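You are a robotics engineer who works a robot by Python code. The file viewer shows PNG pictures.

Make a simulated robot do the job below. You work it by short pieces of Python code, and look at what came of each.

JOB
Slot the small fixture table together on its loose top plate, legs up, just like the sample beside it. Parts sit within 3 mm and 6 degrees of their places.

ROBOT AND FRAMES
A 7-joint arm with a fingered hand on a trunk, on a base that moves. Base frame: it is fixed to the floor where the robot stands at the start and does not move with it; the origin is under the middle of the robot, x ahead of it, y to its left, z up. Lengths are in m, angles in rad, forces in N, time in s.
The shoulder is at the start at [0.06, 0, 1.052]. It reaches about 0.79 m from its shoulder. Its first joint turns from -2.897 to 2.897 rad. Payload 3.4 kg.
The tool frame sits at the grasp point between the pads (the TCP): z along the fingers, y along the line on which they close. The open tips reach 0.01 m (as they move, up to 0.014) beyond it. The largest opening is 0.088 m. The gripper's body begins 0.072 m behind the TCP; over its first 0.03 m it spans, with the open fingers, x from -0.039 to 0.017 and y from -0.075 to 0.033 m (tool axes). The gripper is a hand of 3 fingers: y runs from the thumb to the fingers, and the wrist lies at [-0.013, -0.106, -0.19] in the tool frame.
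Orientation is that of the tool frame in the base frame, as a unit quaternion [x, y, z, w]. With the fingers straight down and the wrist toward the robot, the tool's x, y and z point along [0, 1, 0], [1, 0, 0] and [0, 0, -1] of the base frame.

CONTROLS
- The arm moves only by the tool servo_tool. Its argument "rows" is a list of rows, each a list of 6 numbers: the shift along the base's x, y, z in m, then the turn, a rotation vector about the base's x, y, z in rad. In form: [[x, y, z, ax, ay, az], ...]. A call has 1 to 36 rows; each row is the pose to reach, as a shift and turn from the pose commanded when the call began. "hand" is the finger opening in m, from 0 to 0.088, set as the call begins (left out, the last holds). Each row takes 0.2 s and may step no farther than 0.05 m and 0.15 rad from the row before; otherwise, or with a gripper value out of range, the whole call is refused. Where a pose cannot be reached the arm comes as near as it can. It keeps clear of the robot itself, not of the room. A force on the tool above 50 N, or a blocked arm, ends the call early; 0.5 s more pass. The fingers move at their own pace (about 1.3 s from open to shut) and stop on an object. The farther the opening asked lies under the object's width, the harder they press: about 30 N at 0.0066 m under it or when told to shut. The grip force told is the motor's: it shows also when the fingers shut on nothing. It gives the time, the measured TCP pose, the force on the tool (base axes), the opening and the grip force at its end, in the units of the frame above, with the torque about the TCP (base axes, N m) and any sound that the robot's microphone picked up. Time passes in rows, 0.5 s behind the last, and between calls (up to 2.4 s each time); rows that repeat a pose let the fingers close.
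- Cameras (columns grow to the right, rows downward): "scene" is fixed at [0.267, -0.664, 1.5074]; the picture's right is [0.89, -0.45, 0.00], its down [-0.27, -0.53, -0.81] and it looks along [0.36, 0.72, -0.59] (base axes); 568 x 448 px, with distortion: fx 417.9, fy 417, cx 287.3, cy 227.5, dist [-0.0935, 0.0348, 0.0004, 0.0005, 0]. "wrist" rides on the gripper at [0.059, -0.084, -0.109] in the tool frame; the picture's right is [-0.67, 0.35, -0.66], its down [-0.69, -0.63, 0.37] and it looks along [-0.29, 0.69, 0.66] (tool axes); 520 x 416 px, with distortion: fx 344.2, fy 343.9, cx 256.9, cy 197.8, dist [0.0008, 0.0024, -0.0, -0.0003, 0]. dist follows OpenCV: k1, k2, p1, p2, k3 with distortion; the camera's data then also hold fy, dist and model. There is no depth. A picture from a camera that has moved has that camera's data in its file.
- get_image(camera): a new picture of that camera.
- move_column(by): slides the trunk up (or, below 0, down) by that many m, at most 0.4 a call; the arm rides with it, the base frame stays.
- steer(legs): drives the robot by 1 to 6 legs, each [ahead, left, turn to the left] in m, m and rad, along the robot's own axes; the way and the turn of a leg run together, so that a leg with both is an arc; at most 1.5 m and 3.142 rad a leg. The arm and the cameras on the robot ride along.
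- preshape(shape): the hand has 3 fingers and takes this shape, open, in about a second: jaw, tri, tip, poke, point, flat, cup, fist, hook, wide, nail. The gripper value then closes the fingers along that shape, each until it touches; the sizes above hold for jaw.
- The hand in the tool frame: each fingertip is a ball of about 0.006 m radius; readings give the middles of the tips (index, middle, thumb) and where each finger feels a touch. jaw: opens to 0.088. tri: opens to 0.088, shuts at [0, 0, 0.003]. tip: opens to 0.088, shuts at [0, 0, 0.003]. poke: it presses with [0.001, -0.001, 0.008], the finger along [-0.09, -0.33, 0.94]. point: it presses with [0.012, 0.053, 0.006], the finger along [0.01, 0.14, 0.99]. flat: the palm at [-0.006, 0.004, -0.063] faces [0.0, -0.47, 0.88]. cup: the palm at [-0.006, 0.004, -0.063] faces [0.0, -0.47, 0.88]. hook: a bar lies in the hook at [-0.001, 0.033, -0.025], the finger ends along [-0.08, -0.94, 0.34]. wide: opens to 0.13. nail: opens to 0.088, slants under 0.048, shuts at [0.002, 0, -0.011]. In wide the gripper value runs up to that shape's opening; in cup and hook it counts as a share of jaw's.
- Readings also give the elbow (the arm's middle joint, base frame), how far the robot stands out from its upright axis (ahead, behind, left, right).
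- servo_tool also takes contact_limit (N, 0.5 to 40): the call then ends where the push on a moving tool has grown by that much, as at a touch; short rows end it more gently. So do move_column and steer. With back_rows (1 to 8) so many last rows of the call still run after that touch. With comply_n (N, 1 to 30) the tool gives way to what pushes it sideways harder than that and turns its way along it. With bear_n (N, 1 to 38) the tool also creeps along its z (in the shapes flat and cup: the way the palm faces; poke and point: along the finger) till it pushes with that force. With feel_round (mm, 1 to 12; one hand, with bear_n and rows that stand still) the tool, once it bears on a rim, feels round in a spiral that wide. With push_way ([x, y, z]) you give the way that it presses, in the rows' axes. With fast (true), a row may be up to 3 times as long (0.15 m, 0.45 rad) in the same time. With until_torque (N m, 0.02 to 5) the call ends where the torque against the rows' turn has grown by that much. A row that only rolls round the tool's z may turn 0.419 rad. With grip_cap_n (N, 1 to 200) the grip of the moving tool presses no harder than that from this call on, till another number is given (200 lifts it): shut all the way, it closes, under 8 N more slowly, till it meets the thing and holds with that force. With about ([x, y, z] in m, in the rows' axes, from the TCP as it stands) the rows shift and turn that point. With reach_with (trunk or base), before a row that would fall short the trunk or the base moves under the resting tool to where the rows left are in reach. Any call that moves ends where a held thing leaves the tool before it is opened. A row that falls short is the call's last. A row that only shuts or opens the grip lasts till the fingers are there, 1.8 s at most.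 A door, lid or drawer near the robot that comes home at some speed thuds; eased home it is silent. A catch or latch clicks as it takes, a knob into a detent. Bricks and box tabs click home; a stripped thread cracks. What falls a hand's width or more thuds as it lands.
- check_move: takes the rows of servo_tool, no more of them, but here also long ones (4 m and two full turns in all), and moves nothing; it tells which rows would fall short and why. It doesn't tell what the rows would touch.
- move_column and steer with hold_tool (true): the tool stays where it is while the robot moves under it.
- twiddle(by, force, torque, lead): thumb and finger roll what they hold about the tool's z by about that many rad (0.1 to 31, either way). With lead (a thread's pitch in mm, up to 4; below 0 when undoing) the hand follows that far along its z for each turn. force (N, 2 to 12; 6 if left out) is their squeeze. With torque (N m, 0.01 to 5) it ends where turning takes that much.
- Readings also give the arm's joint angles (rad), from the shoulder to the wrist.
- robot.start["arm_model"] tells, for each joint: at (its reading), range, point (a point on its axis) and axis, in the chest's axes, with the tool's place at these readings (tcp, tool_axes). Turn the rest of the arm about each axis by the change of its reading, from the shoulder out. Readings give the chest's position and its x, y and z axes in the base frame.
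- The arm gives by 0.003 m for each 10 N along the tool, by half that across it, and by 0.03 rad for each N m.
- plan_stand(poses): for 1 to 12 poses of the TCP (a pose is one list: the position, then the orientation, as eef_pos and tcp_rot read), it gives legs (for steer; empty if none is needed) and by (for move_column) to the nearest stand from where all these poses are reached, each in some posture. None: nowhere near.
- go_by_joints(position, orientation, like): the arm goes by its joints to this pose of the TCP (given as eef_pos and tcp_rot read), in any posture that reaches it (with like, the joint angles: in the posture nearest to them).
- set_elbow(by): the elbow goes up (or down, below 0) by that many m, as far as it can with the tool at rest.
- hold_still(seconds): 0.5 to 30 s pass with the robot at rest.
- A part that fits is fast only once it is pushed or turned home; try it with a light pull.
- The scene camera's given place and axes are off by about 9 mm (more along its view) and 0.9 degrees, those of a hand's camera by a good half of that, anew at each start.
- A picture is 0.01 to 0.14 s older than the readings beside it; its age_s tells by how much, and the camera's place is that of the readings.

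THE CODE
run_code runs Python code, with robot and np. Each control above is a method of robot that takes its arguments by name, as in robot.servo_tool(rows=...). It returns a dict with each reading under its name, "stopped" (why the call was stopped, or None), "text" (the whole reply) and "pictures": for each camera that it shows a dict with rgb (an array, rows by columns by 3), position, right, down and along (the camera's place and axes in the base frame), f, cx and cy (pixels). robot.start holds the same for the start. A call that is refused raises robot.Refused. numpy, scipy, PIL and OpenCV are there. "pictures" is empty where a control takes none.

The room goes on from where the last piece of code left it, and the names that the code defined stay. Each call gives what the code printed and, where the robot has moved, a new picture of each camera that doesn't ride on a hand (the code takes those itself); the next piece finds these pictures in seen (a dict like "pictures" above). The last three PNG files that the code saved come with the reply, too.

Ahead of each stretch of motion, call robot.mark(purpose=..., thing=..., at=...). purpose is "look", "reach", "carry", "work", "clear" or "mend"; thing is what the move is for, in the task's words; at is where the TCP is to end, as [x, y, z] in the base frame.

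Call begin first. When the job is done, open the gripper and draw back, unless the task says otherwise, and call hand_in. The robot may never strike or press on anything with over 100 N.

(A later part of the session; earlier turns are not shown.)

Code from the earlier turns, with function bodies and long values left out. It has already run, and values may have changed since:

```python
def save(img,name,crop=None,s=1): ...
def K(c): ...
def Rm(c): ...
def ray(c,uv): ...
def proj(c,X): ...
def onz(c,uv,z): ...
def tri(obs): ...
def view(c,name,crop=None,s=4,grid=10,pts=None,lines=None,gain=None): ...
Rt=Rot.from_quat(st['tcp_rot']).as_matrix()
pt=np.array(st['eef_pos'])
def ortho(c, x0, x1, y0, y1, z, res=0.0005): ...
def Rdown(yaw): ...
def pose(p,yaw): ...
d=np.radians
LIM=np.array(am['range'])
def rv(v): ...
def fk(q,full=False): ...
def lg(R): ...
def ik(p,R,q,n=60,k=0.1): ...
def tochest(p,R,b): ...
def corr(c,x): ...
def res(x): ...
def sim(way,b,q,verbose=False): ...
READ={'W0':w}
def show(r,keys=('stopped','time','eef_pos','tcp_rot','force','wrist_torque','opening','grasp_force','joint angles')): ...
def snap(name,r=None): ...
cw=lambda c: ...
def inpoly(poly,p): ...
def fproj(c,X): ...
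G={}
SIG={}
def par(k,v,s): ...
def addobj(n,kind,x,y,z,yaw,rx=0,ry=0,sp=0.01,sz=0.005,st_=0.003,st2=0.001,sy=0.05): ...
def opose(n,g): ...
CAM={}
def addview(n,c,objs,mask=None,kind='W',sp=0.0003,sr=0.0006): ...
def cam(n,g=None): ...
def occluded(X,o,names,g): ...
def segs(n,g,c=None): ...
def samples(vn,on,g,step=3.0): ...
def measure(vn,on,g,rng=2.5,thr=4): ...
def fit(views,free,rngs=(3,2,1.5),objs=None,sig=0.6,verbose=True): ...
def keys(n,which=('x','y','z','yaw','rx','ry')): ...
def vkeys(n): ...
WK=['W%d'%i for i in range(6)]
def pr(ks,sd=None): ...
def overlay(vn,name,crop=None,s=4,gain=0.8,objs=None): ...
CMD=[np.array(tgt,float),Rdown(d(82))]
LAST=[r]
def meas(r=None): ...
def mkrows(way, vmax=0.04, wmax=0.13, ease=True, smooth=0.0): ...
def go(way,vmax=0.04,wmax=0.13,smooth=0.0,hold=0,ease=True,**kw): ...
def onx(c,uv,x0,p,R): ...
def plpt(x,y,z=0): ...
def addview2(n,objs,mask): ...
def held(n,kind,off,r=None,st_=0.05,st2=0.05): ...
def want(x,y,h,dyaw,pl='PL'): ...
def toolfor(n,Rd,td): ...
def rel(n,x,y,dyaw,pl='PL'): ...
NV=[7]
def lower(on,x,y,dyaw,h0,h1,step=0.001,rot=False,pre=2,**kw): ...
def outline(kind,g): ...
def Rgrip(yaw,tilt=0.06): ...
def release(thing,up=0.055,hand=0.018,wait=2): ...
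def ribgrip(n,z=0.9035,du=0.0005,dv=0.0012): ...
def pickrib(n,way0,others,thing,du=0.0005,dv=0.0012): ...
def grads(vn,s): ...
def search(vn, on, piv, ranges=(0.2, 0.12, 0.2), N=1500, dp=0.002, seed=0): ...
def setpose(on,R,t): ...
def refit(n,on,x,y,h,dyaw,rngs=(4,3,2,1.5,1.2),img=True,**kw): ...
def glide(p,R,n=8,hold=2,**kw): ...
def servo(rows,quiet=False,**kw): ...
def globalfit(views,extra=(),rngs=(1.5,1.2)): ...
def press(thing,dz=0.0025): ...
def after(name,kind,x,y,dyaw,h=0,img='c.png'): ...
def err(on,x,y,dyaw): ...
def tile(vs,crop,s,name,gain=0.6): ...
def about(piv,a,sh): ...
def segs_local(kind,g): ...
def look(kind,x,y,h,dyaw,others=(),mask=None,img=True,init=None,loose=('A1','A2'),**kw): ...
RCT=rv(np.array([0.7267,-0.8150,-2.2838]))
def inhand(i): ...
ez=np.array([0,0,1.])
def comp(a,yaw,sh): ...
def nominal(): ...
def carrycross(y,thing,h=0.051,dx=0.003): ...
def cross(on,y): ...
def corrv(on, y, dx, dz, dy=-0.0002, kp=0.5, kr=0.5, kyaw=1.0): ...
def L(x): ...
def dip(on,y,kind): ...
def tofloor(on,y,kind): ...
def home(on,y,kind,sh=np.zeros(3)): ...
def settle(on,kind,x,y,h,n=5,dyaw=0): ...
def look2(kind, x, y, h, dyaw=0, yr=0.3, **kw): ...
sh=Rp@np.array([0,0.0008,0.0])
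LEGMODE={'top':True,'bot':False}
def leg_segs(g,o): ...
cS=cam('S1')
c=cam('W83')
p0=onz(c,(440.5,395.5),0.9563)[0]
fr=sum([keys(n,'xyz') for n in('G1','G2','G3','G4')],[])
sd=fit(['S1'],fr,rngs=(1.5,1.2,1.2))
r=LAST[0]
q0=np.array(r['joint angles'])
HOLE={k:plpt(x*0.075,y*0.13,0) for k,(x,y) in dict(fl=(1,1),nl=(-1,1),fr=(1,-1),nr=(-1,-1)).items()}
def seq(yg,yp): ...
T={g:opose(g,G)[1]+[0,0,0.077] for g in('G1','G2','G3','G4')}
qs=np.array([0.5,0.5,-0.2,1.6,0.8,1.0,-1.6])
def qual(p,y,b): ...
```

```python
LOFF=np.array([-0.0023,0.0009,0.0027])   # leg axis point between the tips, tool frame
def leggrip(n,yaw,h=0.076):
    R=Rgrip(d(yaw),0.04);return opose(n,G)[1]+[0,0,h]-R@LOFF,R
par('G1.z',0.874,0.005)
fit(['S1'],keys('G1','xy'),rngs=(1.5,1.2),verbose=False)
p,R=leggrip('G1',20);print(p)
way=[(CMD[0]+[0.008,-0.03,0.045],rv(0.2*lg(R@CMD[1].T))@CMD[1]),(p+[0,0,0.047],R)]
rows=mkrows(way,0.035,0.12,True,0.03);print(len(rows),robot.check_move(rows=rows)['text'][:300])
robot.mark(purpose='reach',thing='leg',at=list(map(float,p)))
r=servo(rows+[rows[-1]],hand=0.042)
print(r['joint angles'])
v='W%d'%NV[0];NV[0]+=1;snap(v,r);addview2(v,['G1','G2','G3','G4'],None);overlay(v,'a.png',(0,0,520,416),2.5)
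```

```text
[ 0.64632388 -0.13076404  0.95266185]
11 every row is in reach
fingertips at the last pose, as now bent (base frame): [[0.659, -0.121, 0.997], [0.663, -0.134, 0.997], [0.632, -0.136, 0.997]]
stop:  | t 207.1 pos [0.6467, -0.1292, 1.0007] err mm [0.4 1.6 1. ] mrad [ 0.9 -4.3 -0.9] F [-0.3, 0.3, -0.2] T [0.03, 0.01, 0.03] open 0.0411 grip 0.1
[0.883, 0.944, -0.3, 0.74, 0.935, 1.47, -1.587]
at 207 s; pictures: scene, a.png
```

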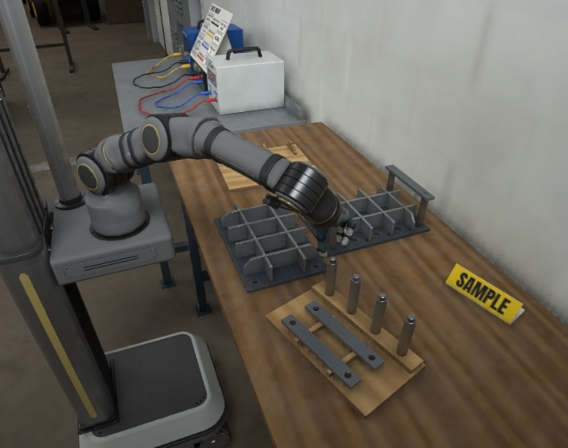

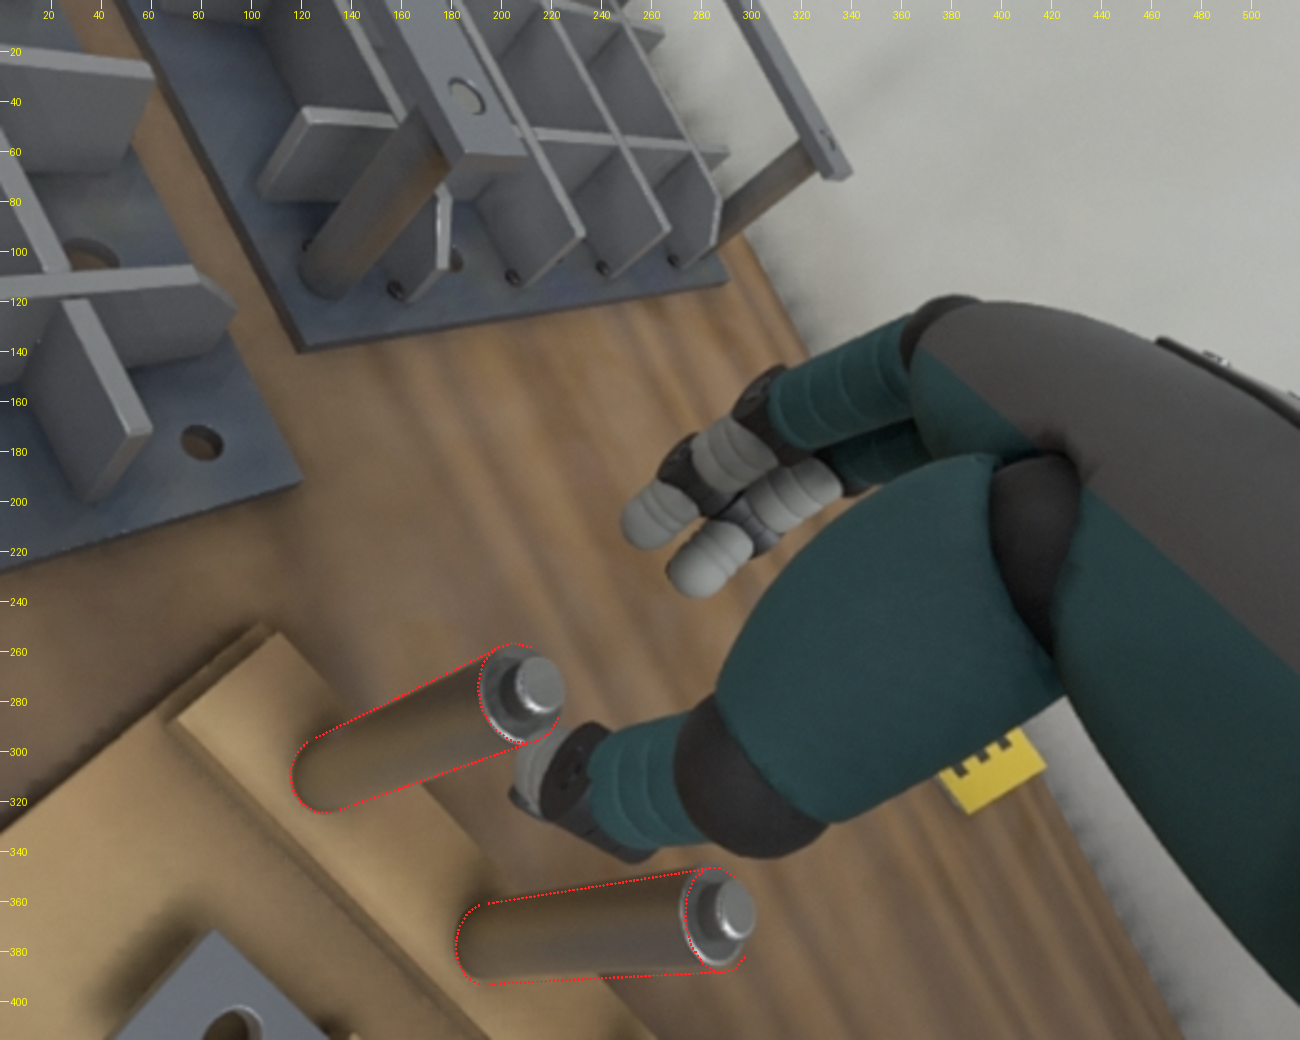

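```python
def leg_segs(g,o):
    A=[];B=[];D=np.hypot(o[0],o[1]);a0=np.arctan2(o[1],o[0])
    def sil(r_,z0,z1,n=1):
        b=np.arccos(min(0.999,r_/D))
        for s in(-1,1):
            x,y=r_*np.cos(a0+s*b),r_*np.sin(a0+s*b);zz=np.linspace(z0,z1,n+1)
            for i in range(n):A.append((x,y,zz[i]));B.append((x,y,zz[i+1]))
    def arc(r_,z,h,n,c0=0):
        th=a0+c0+np.linspace(-h,h,n+1);r_=r_/np.cos(h/n)**0.66;c=np.c_[r_*np.cos(th),r_*np.sin(th),np.full(n+1,z)];A.extend(c[:-1]);B.extend(c[1:])
    sil(g['lr'],0.002,g['lh']-0.002,6);arc(g['lr'],g['lc'],1.35,8)
    if LEGMODE['top']:
        arc(g['lr'],g['lh']-g['lc'],1.35,8)
        arc(g['sr']-0.0004,g['lh']+g['sh'],1.2,6,np.pi)
    return np.array(A,float),np.array(B,float)
G['lc']=0.001;par('sr',0.005,0.0005);par('sh',0.006,0.002);par('lr',0.01005,0.0001)
MMID=[[(200,322),(204,298),(232,286),(275,280),(287,255),(290,240),(268,240),(262,222),(245,215),(246,198),(270,170),(305,143),(362,122),(380,113),(520,140),(520,410),(424,283),(332,332),(312,345),(275,345),(250,347),(225,336)]]
CAM[v]['mask']=MMID;CAM[v]['objs']=['G1','G2','PL','A1','B1','B2'];nominal()
for n in('G1','G2','G3','G4'):
    SIG[n+'.z']=(0.874,0.005)
CAM['S1']['objs']=['G1','G2','G3','G4']
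fit([v],vkeys(v),objs=['PL','A1','B1','B2'],rngs=(4,3,2))
fr=keys('G1','xyz')+keys('G2','xyz')
sd=fit([v,'S1'],fr+vkeys(v)+['sh'],rngs=(3,2,1.5,1.2));pr(fr+vkeys(v)+['sh']);print({k:round(x*1e3,1) for k,x in sd.items()})
overlay(v,'a.png',(100,240,320,410),5.5)
```

```text
W84/PL:112,0.12 W84/A1:93,0.08 W84/B1:110,0.16 W84/B2:93,0.14
W84/G1:54,0.15 W84/G2:70,0.29 W84/PL:112,0.12 W84/A1:90,0.09 W84/B1:108,0.15 W84/B2:91,0.14 S1/G1:30,0.36 S1/G2:32,0.28 S1/G3:32,0.22 S1/G4:32,0.14
G1.x=648.50, G1.y=-132.69, G1.z=874.52, G2.x=661.21, G2.y=-196.61, G2.z=874.34, vW84.0=0.17, vW84.1=-0.26, vW84.2=-0.40, vW84.3=-0.14, vW84.4=-0.34, vW84.5=0.95, sh=7.42
{'G1.x': np.float64(0.5), 'G1.y': np.float64(0.2), 'G1.z': np.float64(0.8), 'G2.x': np.float64(0.4), 'G2.y': np.float64(0.3), 'G2.z': np.float64(0.6), 'vW84.0': np.float64(0.7), 'vW84.1': np.float64(0.7), 'vW84.2': np.float64(0.7), 'vW84.3': np.float64(0.2), 'vW84.4': np.float64(0.2), 'vW84.5': np.float64(0.3), 'sh': np.float64(0.4)}
at 207 s; pictures: a.png
```

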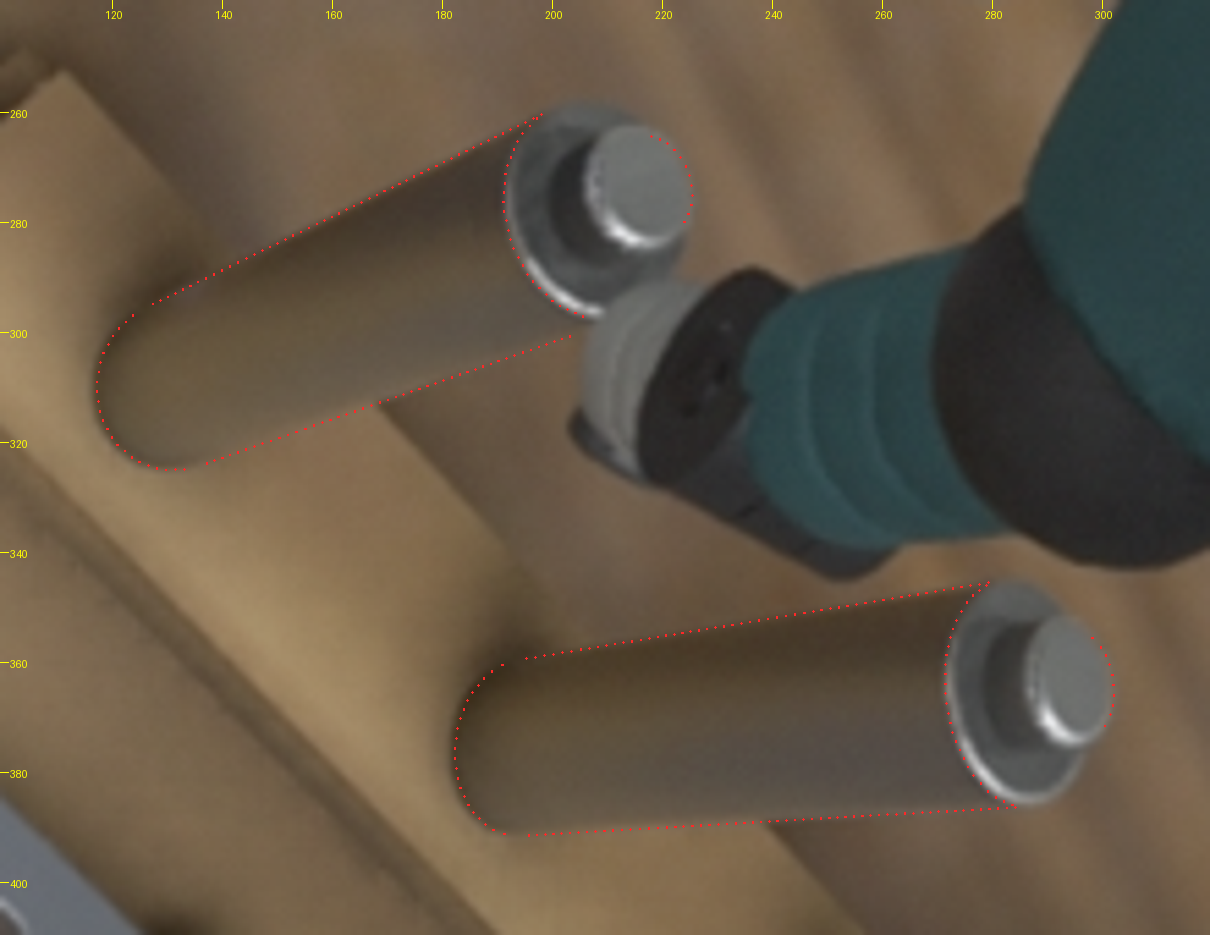

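```python
p,R=leggrip('G1',20)
robot.mark(purpose='reach',thing='leg',at=list(map(float,p)))
r=go([(p+[0,0,0.028],R),(p,R)],vmax=0.012,smooth=0.01,hold=1,hand=0.034)
r=servo([[0]*6]*3,hand=0.0,grip_cap_n=24)
print(r['fingertips'])
def leglook(name,p0,others,ranges=None,mask=None,free=('x','y','z','rx','ry'),img='a.png',init=None,crop=(0,0,520,416),s=2.5,sz=0.001):
    v='W%d'%NV[0];NV[0]+=1;snap(v,LAST[0])
    addobj(name,'leg',*p0,0,sp=0.005,sz=sz,st_=0.05,st2=0.05,sy=1e-4)
    if init is not None:setpose(name,*init);SIG[name+'.z']=(G[name+'.z'],sz)
    addview2(v,[name]+list(others),MLEG if mask is None else mask);nominal()
    return v
MLEG=[[(208,300),(212,270),(228,258),(238,232),(236,210),(262,180),(296,150),(362,122),(380,113),(520,140),(520,410),(424,281),(330,327),(305,338),(280,330),(255,330),(222,314)]]
v=leglook('K1',opose('G1',G)[1],['G2','PL','A1','B1']);overlay(v,'a.png',(0,0,520,416),2.5)
```

```text
stop:  | t 208.7 pos [0.6468, -0.1302, 0.9559] err mm [0.  0.7 2.7] mrad [ 0.9 -4.4  0.8] F [0.2, 0.6, -0.3] T [-0.02, 0.01, 0.0] open 0.033 grip 0.1
stop:  | t 210.4 pos [0.6467, -0.1303, 0.9557] err mm [-0.1  0.6  2.5] mrad [ 3.7 -3.9 -0.8] F [-0.18, -0.17, 0.2] T [0.01, -0.01, -0.02] open 0.0117 grip 17.0
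{'touch': [[0.0016, 0.0054, 0.0036], [-0.0076, 0.0103, 0.0033], [-0.0011, -0.0079, 0.0022]]}
[[0.0046, 0.0078, 0.0025], [-0.0088, 0.0129, 0.0036], [0.0012, -0.0124, 0.0019]]
at 210 s; pictures: scene, a.png
```

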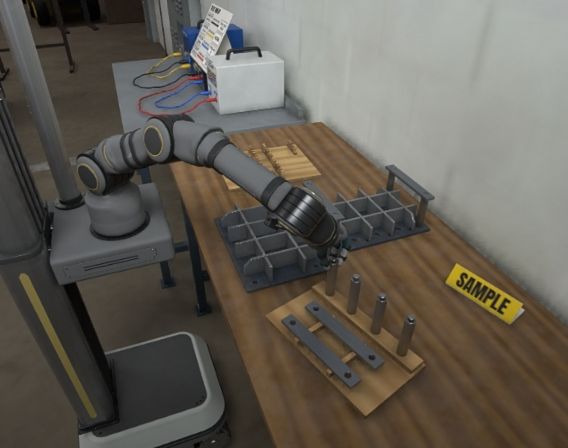

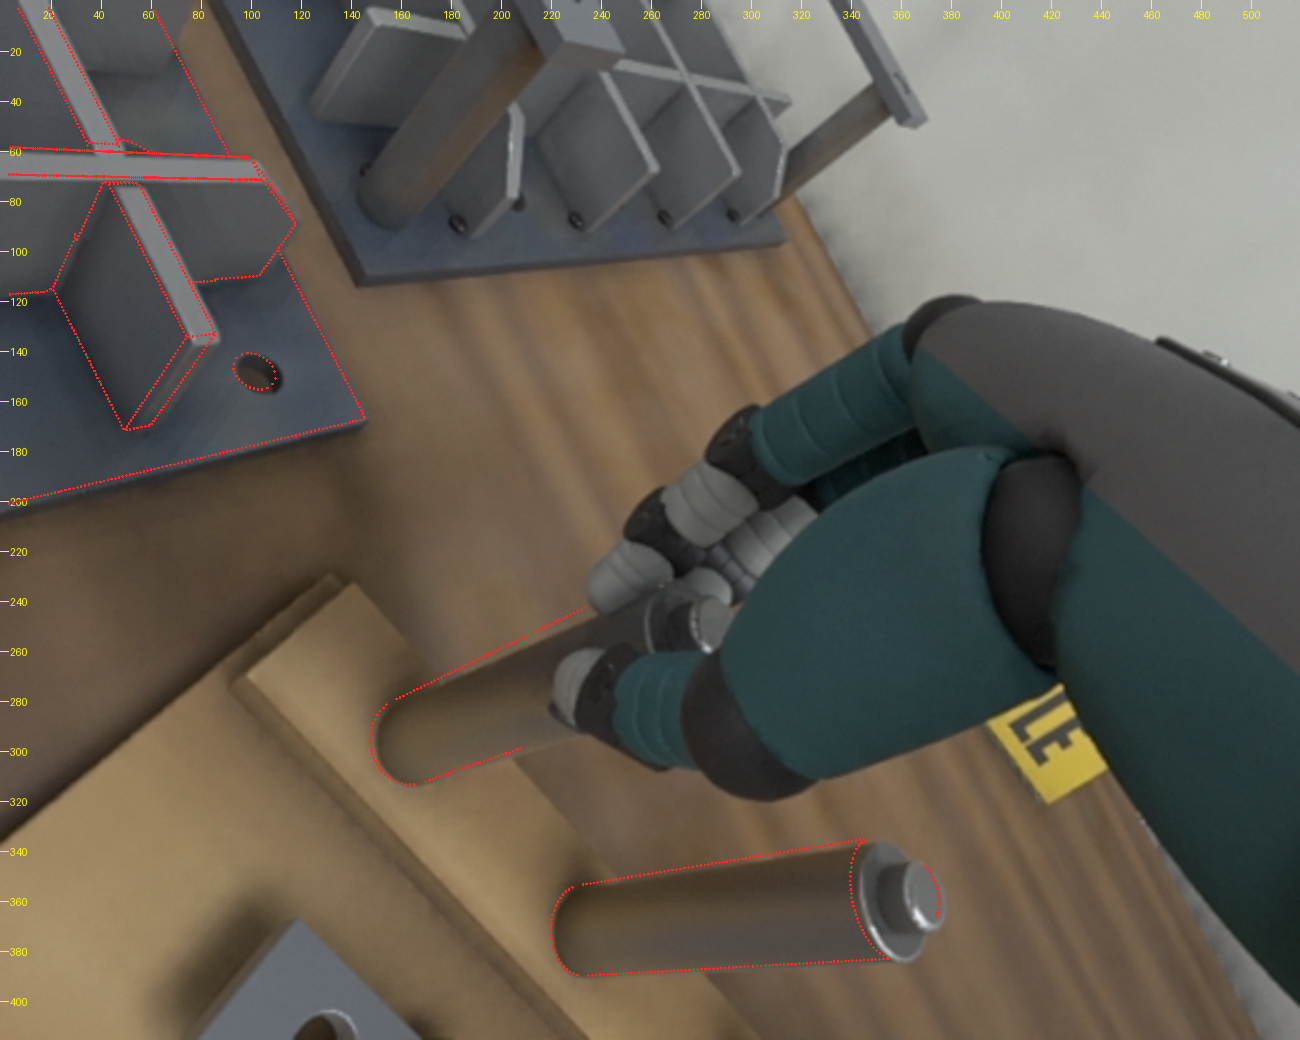

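```python
fit([v],vkeys(v),objs=['PL','A1','B1','G2'],rngs=(5,4,3,2))
fr=keys('K1',('x','y','z','rx','ry'))
sd=fit([v],fr+vkeys(v),rngs=(5,4,3,2,1.5,1.2));pr(fr+vkeys(v));print({k:round(x*1e3,1) for k,x in sd.items()})
def toolpose(v):
    # tool pose that goes with the fitted camera of view v
    c=cam(v);Rc=np.array([c['right'],c['down'],c['along']]).T
    g0=dict(G)
    for k in vkeys(v):g0[k]=0
    c0=cam(v,g0);Rc0=np.array([c0['right'],c0['down'],c0['along']]).T
    return c,Rc,c0,Rc0
pm,Rm_=meas(LAST[0]);Rk,tk=opose('K1',G)
print('foot',Rm_.T@(tk-pm)*1e3,'grip pt',Rm_.T@(tk+Rk@[0,0,0.078]-pm)*1e3)
overlay(v,'a.png',(130,190,390,400),5)
```

```text
W85/G2:101,0.40 W85/PL:113,0.15 W85/A1:114,0.08 W85/B1:158,0.20
W85/K1:41,0.15 W85/G2:92,0.30 W85/PL:109,0.14 W85/A1:111,0.08 W85/B1:155,0.19
K1.x=648.55, K1.y=-132.19, K1.z=874.30, K1.rx=23.17, K1.ry=8.42, vW85.0=0.20, vW85.1=0.39, vW85.2=-0.69, vW85.3=-1.31, vW85.4=-0.84, vW85.5=0.03
{'K1.x': np.float64(0.6), 'K1.y': np.float64(0.3), 'K1.z': np.float64(1.0), 'K1.rx': np.float64(9.8), 'K1.ry': np.float64(42.4), 'vW85.0': np.float64(0.7), 'vW85.1': np.float64(0.7), 'vW85.2': np.float64(0.5), 'vW85.3': np.float64(0.2), 'vW85.4': np.float64(0.2), 'vW85.5': np.float64(0.1)}
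foot [-2.58001241 -2.5566275  81.36534614] grip pt [-4.33446917  0.94243023  3.46362295]
at 210 s; pictures: a.png
```

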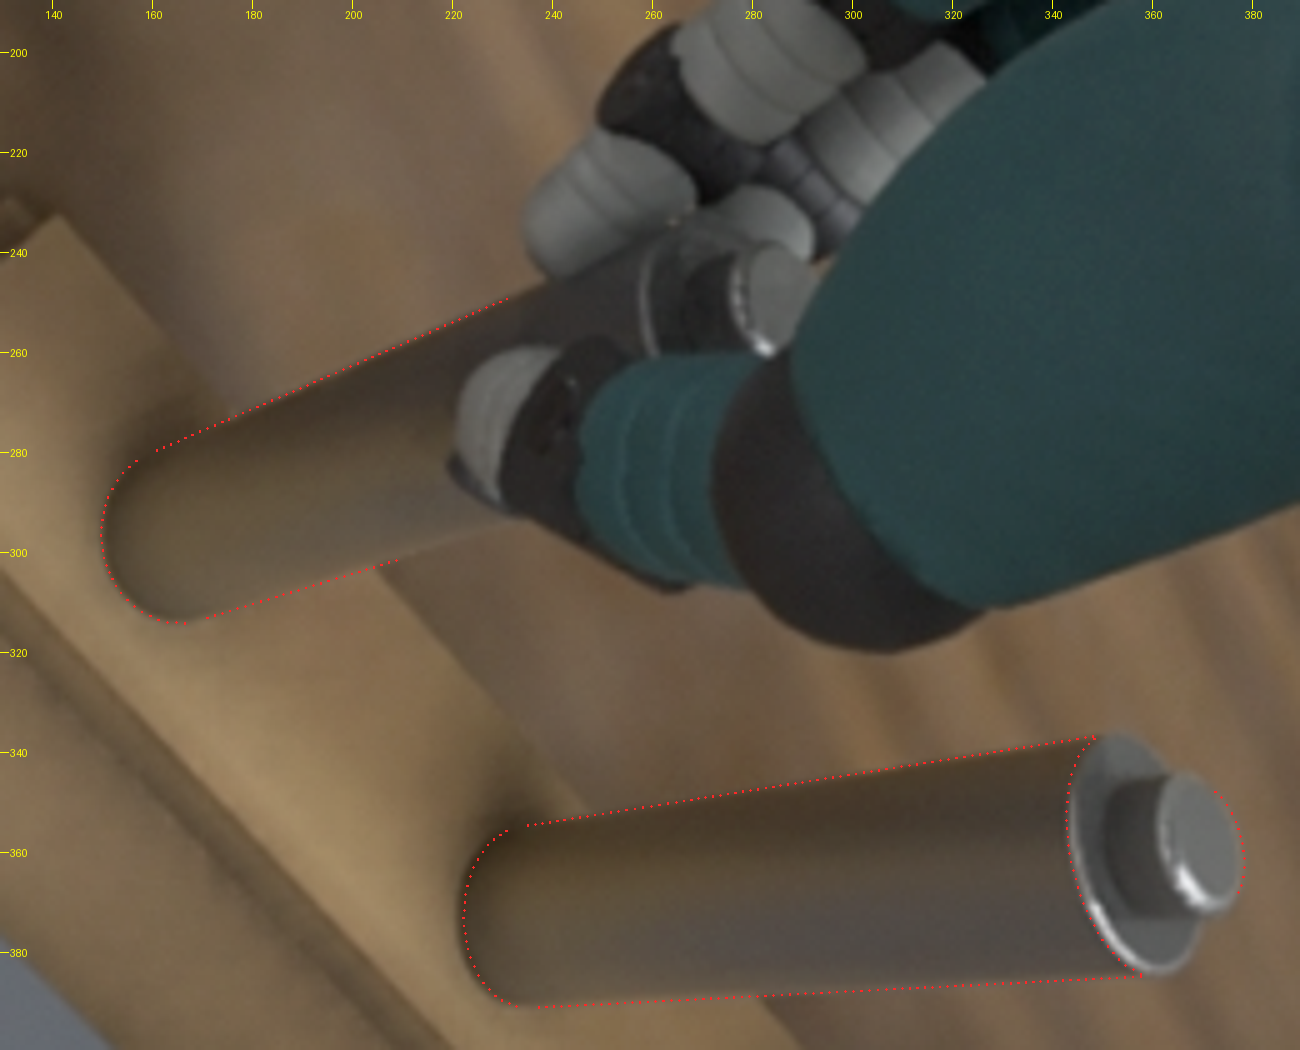

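```python
def truetool(v):
    c=cam(v);Rc=np.array([c['right'],c['down'],c['along']]);Rc0=rv(-np.array([G[k] for k in WK[:3]]))@Rc
    Rt=Rc0.T@RCT
    c0=CAM[v]['c'];R0=np.array([c0['right'],c0['down'],c0['along']])
    pc=c['position']-R0.T@np.array([G[k] for k in WK[3:]])
    return pc-Rt@PCT,Rt
r=LAST[0];c0=CAM[v]['c'];pm,Rm_=meas(r)
PC=[(meas(READ[n])[1].T@(np.array(CAM[n]['c']['position'])-meas(READ[n])[0])) for n in CAM if n in READ and READ[n] is not None and n[0]=='W']
PC=np.array(PC);print(np.median(PC,0),PC.std(0),len(PC));PCT=np.median(PC,0)
pt,Rt=truetool(v);print((pt-pm)*1e3,lg(Rt@Rm_.T)*1e3);print('foot',Rt.T@(tk-pt)*1e3,'grip pt',Rt.T@(tk+Rk@[0,0,0.078]-pt)*1e3)
sh=CMD[1]@np.array([-0.0028,0,0])
robot.mark(purpose='mend',thing='leg',at=list(map(float,CMD[0]+sh)))
r=servo([[0]*6]+[L(np.r_[sh*f,0,0,0]) for f in(0.2,0.6,1,1)],hand=0.030)
v=leglook('K1',opose('G1',G)[1],['G2','PL','A1','B1'])
fit([v],vkeys(v),objs=['PL','A1','B1','G2'],rngs=(5,4,3,2))
fr=keys('K1',('x','y','z','rx'))
sd=fit([v],fr+vkeys(v),rngs=(4,3,2,1.5,1.2));pr(fr+vkeys(v))
pt,Rt=truetool(v);Rk,tk=opose('K1',G);print('foot',Rt.T@(tk-pt)*1e3,'grip pt',Rt.T@(tk+Rk@[0,0,0.078]-pt)*1e3)
overlay(v,'a.png',(130,190,390,400),5)
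```

```text
Traceback (most recent call last):
  File "code109", line 8, in <module>
    PC=[(meas(READ[n])[1].T@(np.array(CAM[n]['c']['position'])-meas(READ[n])[0])) for n in CAM if n in READ and READ[n] is not None and n[0]=='W']
         ~~~~^^^^^^^^^
  File "code18", line 12, in meas
    r=r or LAST[0];return np.array(r['eef_pos']),Rot.from_quat(r['tcp_rot']).as_matrix()
                                   ~^^^^^^^^^^^
KeyError: 'eef_pos'
at 210 s; pictures: none, as the robot has not moved
```

```python
PC=[(meas(READ[n])[1].T@(np.array(CAM[n]['c']['position'])-meas(READ[n])[0])) for n in CAM if n in READ and READ[n] is not None and 'eef_pos' in READ[n] and n[0]=='W']
PC=np.array(PC);print(np.median(PC,0),PC.std(0),len(PC));PCT=np.median(PC,0)
pt,Rt=truetool(v);print((pt-pm)*1e3,lg(Rt@Rm_.T)*1e3);print('foot',Rt.T@(tk-pt)*1e3,'grip pt',Rt.T@(tk+Rk@[0,0,0.078]-pt)*1e3)
```

```text
[ 0.05871355 -0.08367975 -0.10967745] [0.00105885 0.00090757 0.00105261] 85
[-0.02333405  1.58653155 -1.31219709] [-1.3074735  -3.5097422   0.95863027]
foot [-3.88253642 -3.24897268 80.02848478] grip pt [-5.82632818  0.4701643   2.14145317]
at 210 s; pictures: none, as the robot has not moved
```

```python
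sh=CMD[1]@np.array([-0.0028,0,0])
robot.mark(purpose='mend',thing='leg',at=list(map(float,CMD[0]+sh)))
r=servo([[0]*6]+[L(np.r_[sh*f,0,0,0]) for f in(0.2,0.6,1,1)],hand=0.030)
v=leglook('K1',opose('G1',G)[1],['G2','PL','A1','B1'])
fit([v],vkeys(v),objs=['PL','A1','B1','G2'],rngs=(5,4,3,2))
fr=keys('K1',('x','y','z','rx'))
sd=fit([v],fr+vkeys(v),rngs=(4,3,2,1.5,1.2));pr(fr+vkeys(v))
pt,Rt=truetool(v);Rk,tk=opose('K1',G);print('foot',Rt.T@(tk-pt)*1e3,'grip pt',Rt.T@(tk+Rk@[0,0,0.078]-pt)*1e3)
overlay(v,'a.png',(130,190,390,400),5)
```

```text
stop:  | t 212.8 pos [0.6481, -0.1332, 0.9524] err mm [ 0.4  0.3 -0.8] mrad [ 3.7 -3.9 -0.8] F [-0.2, -0.3, 0.6] T [-0.02, 0.01, 0.0] open 0.0312 grip 0.0
W86/G2:102,0.38 W86/PL:110,0.19 W86/A1:118,0.11 W86/B1:165,0.21
W86/K1:41,0.10 W86/G2:91,0.35 W86/PL:106,0.18 W86/A1:115,0.11 W86/B1:163,0.20
K1.x=648.47, K1.y=-132.35, K1.z=874.37, K1.rx=4.26, vW86.0=0.13, vW86.1=0.28, vW86.2=-0.23, vW86.3=-0.84, vW86.4=-0.83, vW86.5=0.92
foot [-0.95503754 -3.28914518 77.83982099] grip pt [-1.23117277  0.39320461 -0.07272004]
at 213 s; pictures: scene, a.png
```

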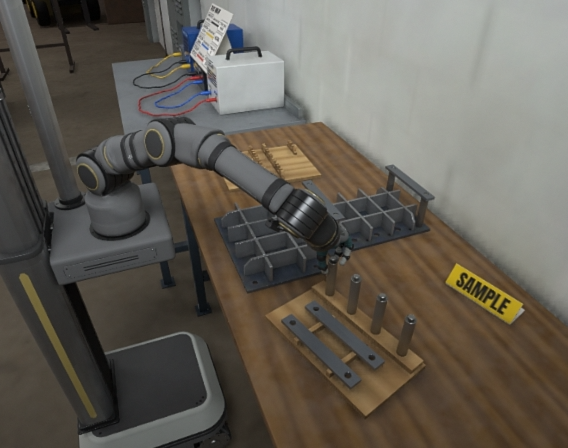

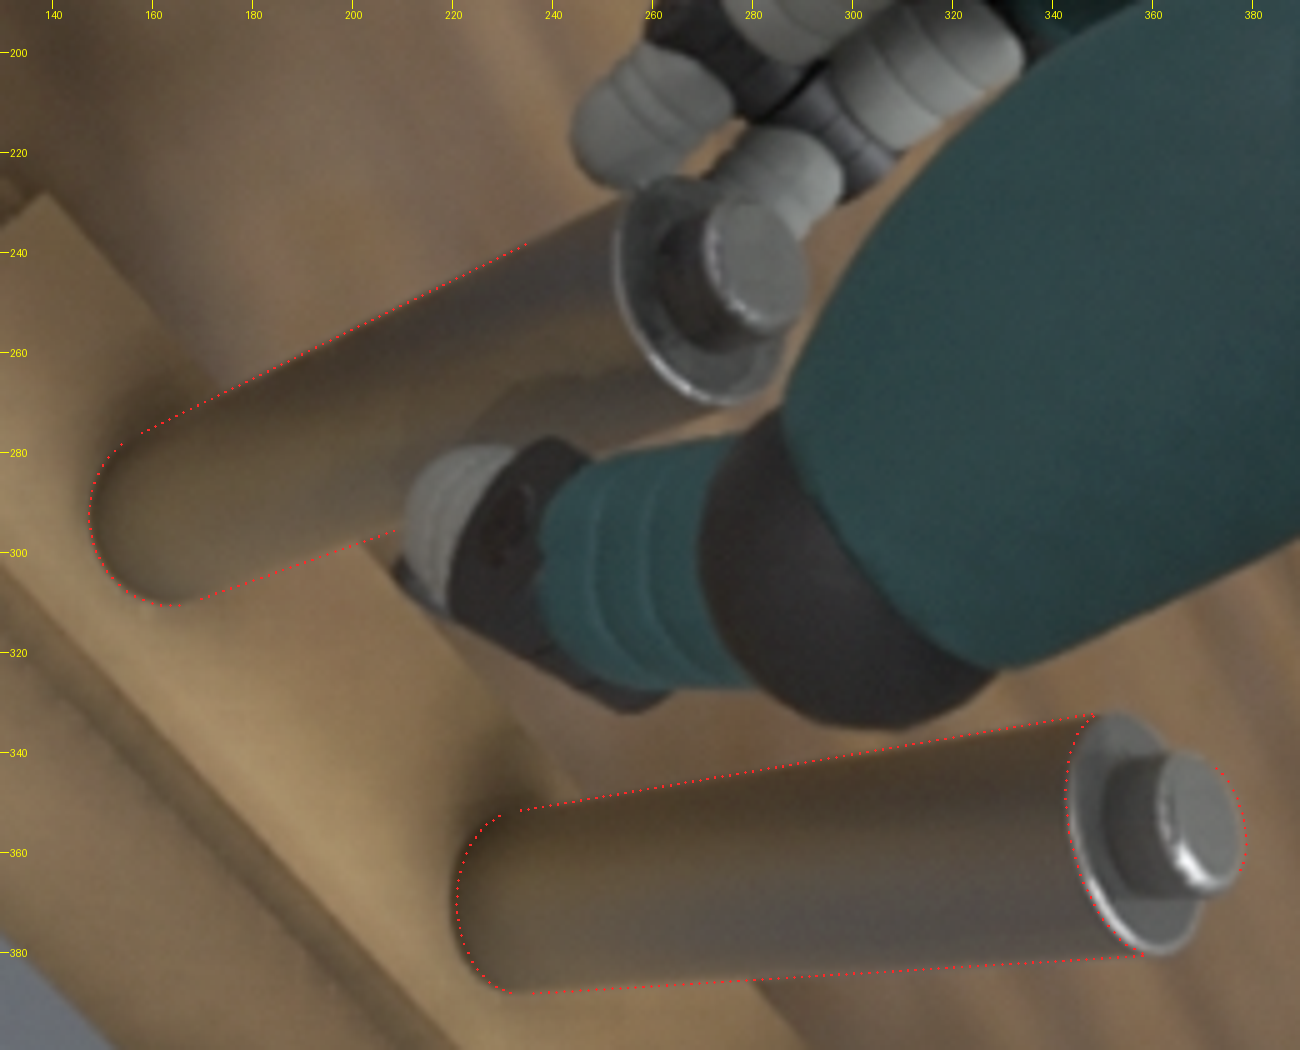

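```python
robot.mark(purpose='reach',thing='leg',at=list(map(float,CMD[0])))
r=servo([[0]*6]*2,hand=0.0,grip_cap_n=24)
def cc(T):
    T=np.array(T)[:,:2];A=2*(T[1:]-T[0]);b=(T[1:]**2).sum(1)-(T[0]**2).sum();c=np.linalg.solve(A,b);return np.round(c*1e3,1),np.round(np.linalg.norm(T[0]-c)*1e3,1)
print(r['fingertips'],cc(r['fingertips']))
v=leglook('K1',opose('G1',G)[1],['G2','PL','A1','B1'])
fit([v],vkeys(v),objs=['PL','A1','B1','G2'],rngs=(5,4,3,2))
fr=keys('K1',('x','y','z','rx'))
sd=fit([v],fr+vkeys(v),rngs=(4,3,2,1.5,1.2));pr(fr+vkeys(v))
pt,Rt=truetool(v);Rk,tk=opose('K1',G);print('foot',Rt.T@(tk-pt)*1e3,'grip pt',Rt.T@(tk+Rk@[0,0,0.078]-pt)*1e3)
overlay(v,'a.png',(130,190,390,400),5)
```

```text
stop:  | t 214.4 pos [0.648, -0.1332, 0.9519] err mm [ 0.3  0.3 -1.3] mrad [ 3.7 -3.9 -0.8] F [-0.22, -0.09, -0.04] T [0.04, 0.0, -0.01] open 0.0141 grip 24.1
{'touch': [[0.0049, 0.0098, 0.0035], [-0.0084, 0.0098, 0.0027], [-0.0002, -0.0084, 0.0028]]}
[[0.0048, 0.0134, 0.0028], [-0.0101, 0.0127, 0.0031], [-0.0008, -0.0103, 0.0022]] (array([-2.2,  2.5]), np.float64(12.9))
W87/G2:101,0.40 W87/PL:110,0.18 W87/A1:115,0.09 W87/B1:160,0.19
W87/K1:45,0.14 W87/G2:90,0.35 W87/PL:105,0.16 W87/A1:112,0.08 W87/B1:157,0.18
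K1.x=648.72, K1.y=-132.28, K1.z=874.28, K1.rx=1.93, vW87.0=0.16, vW87.1=0.31, vW87.2=-0.12, vW87.3=-0.81, vW87.4=-0.78, vW87.5=0.85
foot [-0.96383695 -2.91318054 77.47109895] grip pt [-1.05597729  0.82086736 -0.43941637]
at 214 s; pictures: scene, a.png
```

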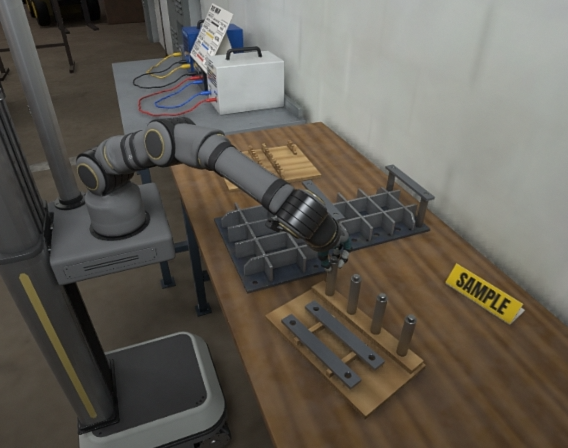

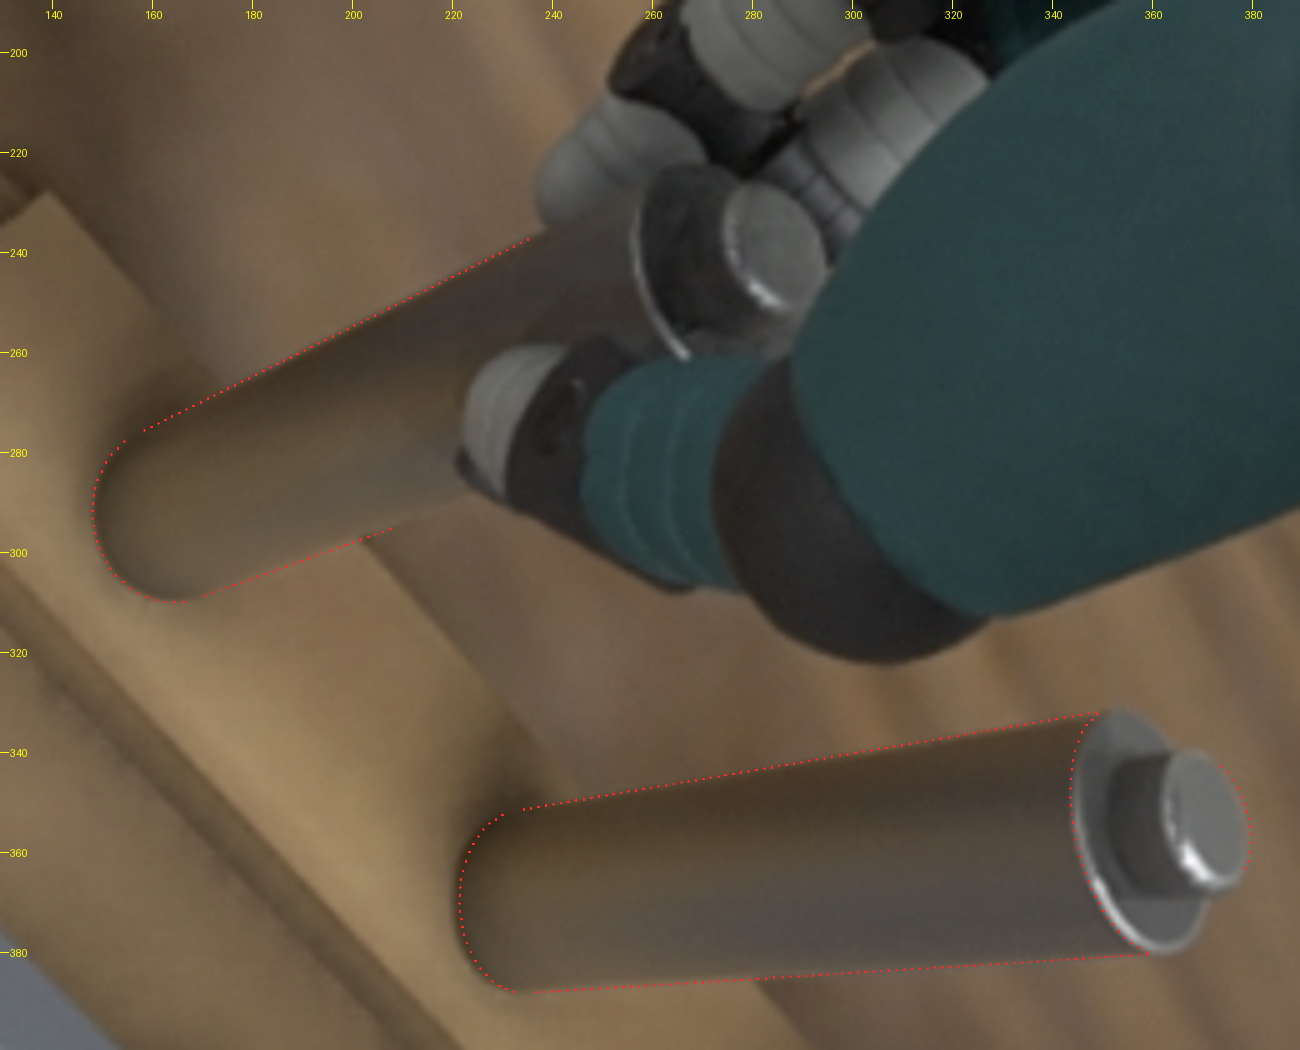

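```python
MLEG=[[(217,286),(219,266),(227,257),(250,253),(263,257),(283,257),(296,232),(300,215),(270,216),(236,232),(232,222),(246,195),(262,180),(296,150),(362,122),(380,113),(520,140),(520,410),(424,281),(330,316),(305,327),(280,313),(255,312),(228,297)]]
CAM[v]['mask']=MLEG
fr=keys('K1',('x','y','z','rx','ry'))
sd=fit([v],fr+vkeys(v),rngs=(5,4,3,2,1.5,1.2));pr(fr+vkeys(v));print({k:round(x*1e3,1) for k,x in sd.items()})
overlay(v,'b.png',(130,190,390,400),5)
def ingrip(v,on):
    pt,Rt=truetool(v);Rk,tk=opose(on,G);return Rt.T@(tk-pt),Rt.T@Rk[:,2]
GR=ingrip(v,'K1');print(np.round(GR[0]*1e3,2),np.round(GR[1]*1e3))
def legtool(foot,yaw,GR):
    R=Rgrip(d(yaw),0.04);a=np.cross(R@GR[1],ez);R=rv(a)@R
    return np.array(foot)-R@GR[0],R
p1,R1=legtool(HOLE['fl']+[0,0,0.015],82,GR);print(p1,lg(R1@Rdown(d(82)).T))
```

```text
W87/K1:55,0.11 W87/G2:90,0.35 W87/PL:105,0.16 W87/A1:112,0.08 W87/B1:157,0.18
K1.x=648.36, K1.y=-132.29, K1.z=874.44, K1.rx=6.55, K1.ry=44.06, vW87.0=0.16, vW87.1=0.30, vW87.2=-0.12, vW87.3=-0.82, vW87.4=-0.78, vW87.5=0.85
{'K1.x': np.float64(0.5), 'K1.y': np.float64(0.3), 'K1.z': np.float64(0.9), 'K1.rx': np.float64(4.2), 'K1.ry': np.float64(7.5), 'vW87.0': np.float64(0.7), 'vW87.1': np.float64(0.7), 'vW87.2': np.float64(0.5), 'vW87.3': np.float64(0.2), 'vW87.4': np.float64(0.2), 'vW87.5': np.float64(0.1)}
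[-0.85 -3.25 77.3 ] [ -21.   88. -996.]
[0.69734285 0.22561152 0.95097983] [ 0.08397269 -0.03259517  0.00041188]
at 214 s; pictures: b.png
```

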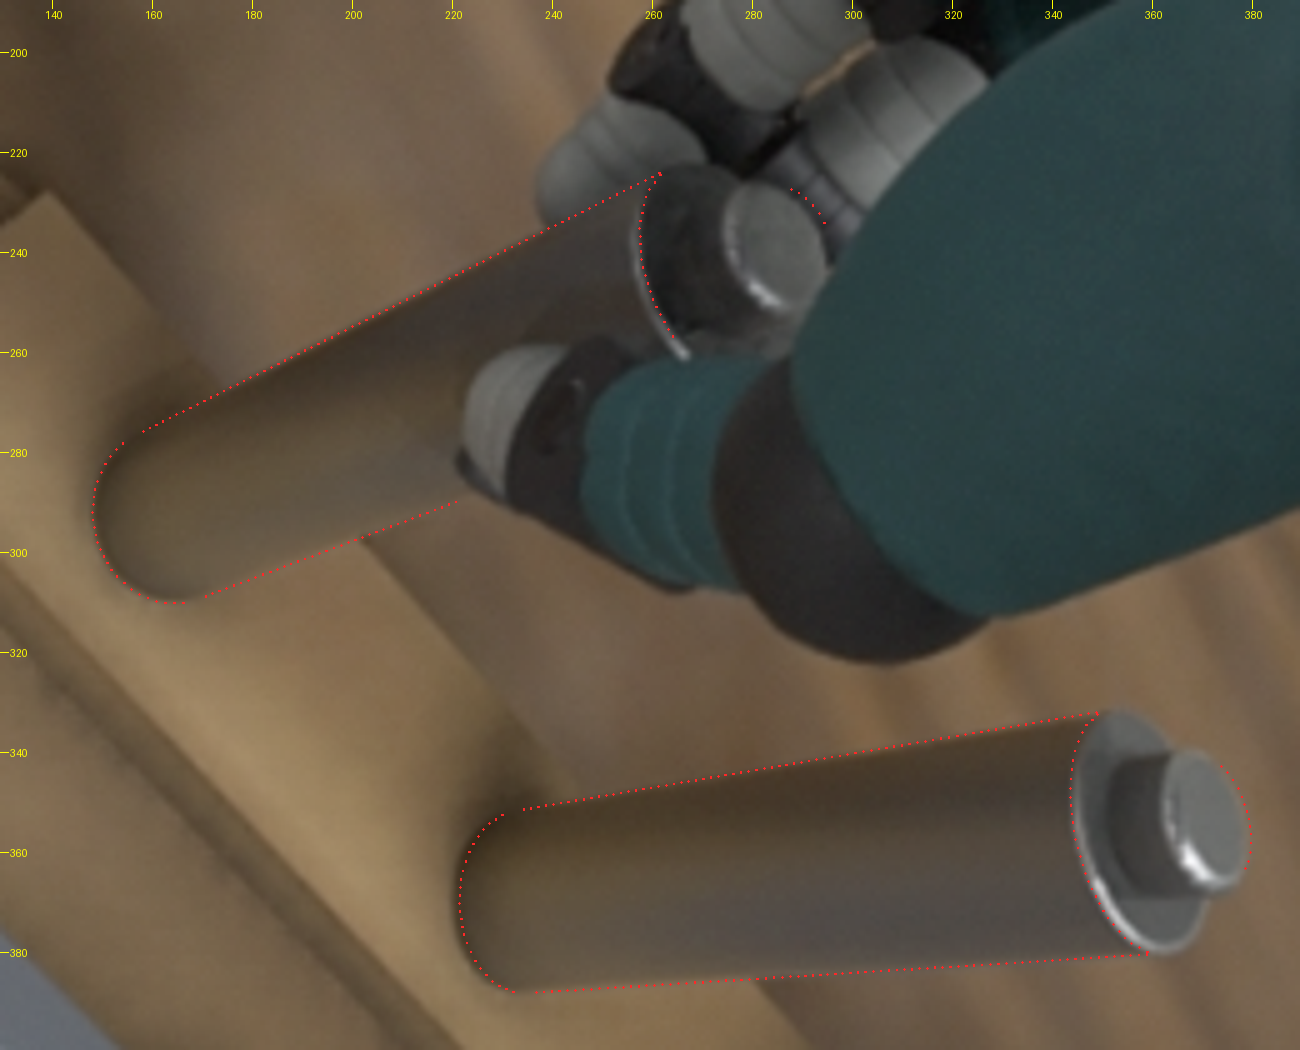

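```python
def leg_segs(g,o):
    A=[];B=[];D=np.hypot(o[0],o[1]);a0=np.arctan2(o[1],o[0])
    def sil(r_,z0,z1,n=1):
        b=np.arccos(min(0.999,r_/D))
        for s in(-1,1):
            x,y=r_*np.cos(a0+s*b),r_*np.sin(a0+s*b);zz=np.linspace(z0,z1,n+1)
            for i in range(n):A.append((x,y,zz[i]));B.append((x,y,zz[i+1]))
    def arc(r_,z,h,n,c0=0):
        th=a0+c0+np.linspace(-h,h,n+1);r_=r_/np.cos(h/n)**0.66;c=np.c_[r_*np.cos(th),r_*np.sin(th),np.full(n+1,z)];A.extend(c[:-1]);B.extend(c[1:])
    sil(g['lr'],0.002,g['lh']-0.002,6);arc(g['lr'],g['lc'],1.35,8)
    if LEGMODE['top']: arc(g['lr']-0.0007,g['lh'],1.2,8)
    return np.array(A,float),np.array(B,float)
CAM['W86']['mask']=[[(205,305),(210,280),(250,274),(283,270),(290,240),(300,215),(270,216),(236,228),(240,200),(296,150),(362,122),(380,113),(520,140),(520,410),(424,281),(330,327),(305,338),(280,330),(255,335),(228,320)]]
fr=keys('K1',('x','y','z','rx','ry'))
for w in('W86','W87'):
    G['K1.ry']=0.0 if w=='W86' else 0.02
    sd=fit([w],fr,rngs=(2,1.5,1.2),objs=['K1']);pr(fr);print(np.round(ingrip(w,'K1')[0]*1e3,2),np.round(ingrip(w,'K1')[1]*1e3))
GR=ingrip('W87','K1')
p1,R1=legtool(HOLE['fl']+[0,0,0.015],82,GR);print(p1,lg(R1@Rdown(d(82)).T))
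```

```text
W86/K1:58,0.15
K1.x=648.56, K1.y=-132.46, K1.z=874.13, K1.rx=2.44, K1.ry=3.96
[-1.09 -3.25 78.08] [  -3.   52. -999.]
W87/K1:54,0.12
K1.x=648.55, K1.y=-132.33, K1.z=874.29, K1.rx=3.35, K1.ry=24.32
[-0.96 -3.09 77.46] [ -11.   70. -997.]
[0.69814551 0.22668522 0.95119589] [ 0.06806843 -0.02050629  0.0002167 ]
at 214 s; pictures: none, as the robot has not moved
```

```python
def carryleg(p1,R1,zc=1.005,via=None,vmax=0.035):
    p0,R0=CMD[0].copy(),CMD[1].copy();a=lg(R1@R0.T)
    first=[[0,0,z,0,0,0] for z in(0.002,0.007,0.016)]
    sv=[CMD[0].copy(),CMD[1].copy()];CMD[0]=p0+[0,0,0.016]
    A=np.r_[p0[:2],zc];B=np.r_[p1[:2],zc-0.002]
    way=[(A,R0)]+([(np.r_[via,zc],rv(a*0.5)@R0)] if via is not None else [])+[(B,R1),(p1,R1)]
    rows=mkrows(way,vmax,0.11,True,0.028);CMD[0]=sv[0]
    rows=[[x[0],x[1],x[2]+0.016]+x[3:] for x in rows]
    # a gentler last part
    last=np.array(rows[-1]);prev=np.array(rows[-2]);rows=first+rows[:-1]+[L(prev+(last-prev)*0.7),L(last),L(last)]
    return rows
rows=carryleg(p1,R1);Z=np.array(rows);print(len(rows));print(np.round(np.c_[Z[:,:3]+CMD[0],Z[:,5]],3));print(robot.check_move(rows=rows)['text'][:200])
```

```text
20
[[ 0.648 -0.134  0.955  0.   ]
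 [ 0.648 -0.134  0.96   0.   ]
 [ 0.648 -0.134  0.969  0.   ]
 [ 0.648 -0.134  0.981  0.   ]
 [ 0.649 -0.127  1.002  0.019]
 [ 0.653 -0.095  1.005  0.117]
 [ 0.658 -0.061  1.005  0.217]
 [ 0.662 -0.028  1.004  0.316]
 [ 0.667  0.005  1.004  0.416]
 [ 0.672  0.038  1.004  0.515]
 [ 0.676  0.071  1.004  0.615]
 [ 0.681  0.104  1.004  0.714]
 [ 0.686  0.137  1.003  0.814]
 [ 0.69   0.171  1.003  0.913]
 [ 0.695  0.204  1.003  1.013]
 [ 0.698  0.227  0.986  1.082]
 [ 0.698  0.227  0.963  1.082]
 [ 0.698  0.227  0.955  1.082]
 [ 0.698  0.227  0.951  1.082]
 [ 0.698  0.227  0.951  1.082]]
every row is in reach
fingertips at the last pose, as now bent (base frame): [[0.695, 0.241, 0.949], [0.709, 0.237, 0.949], [0.696, 0.216, 0.948]]
at 214 s; pictures: scene
```

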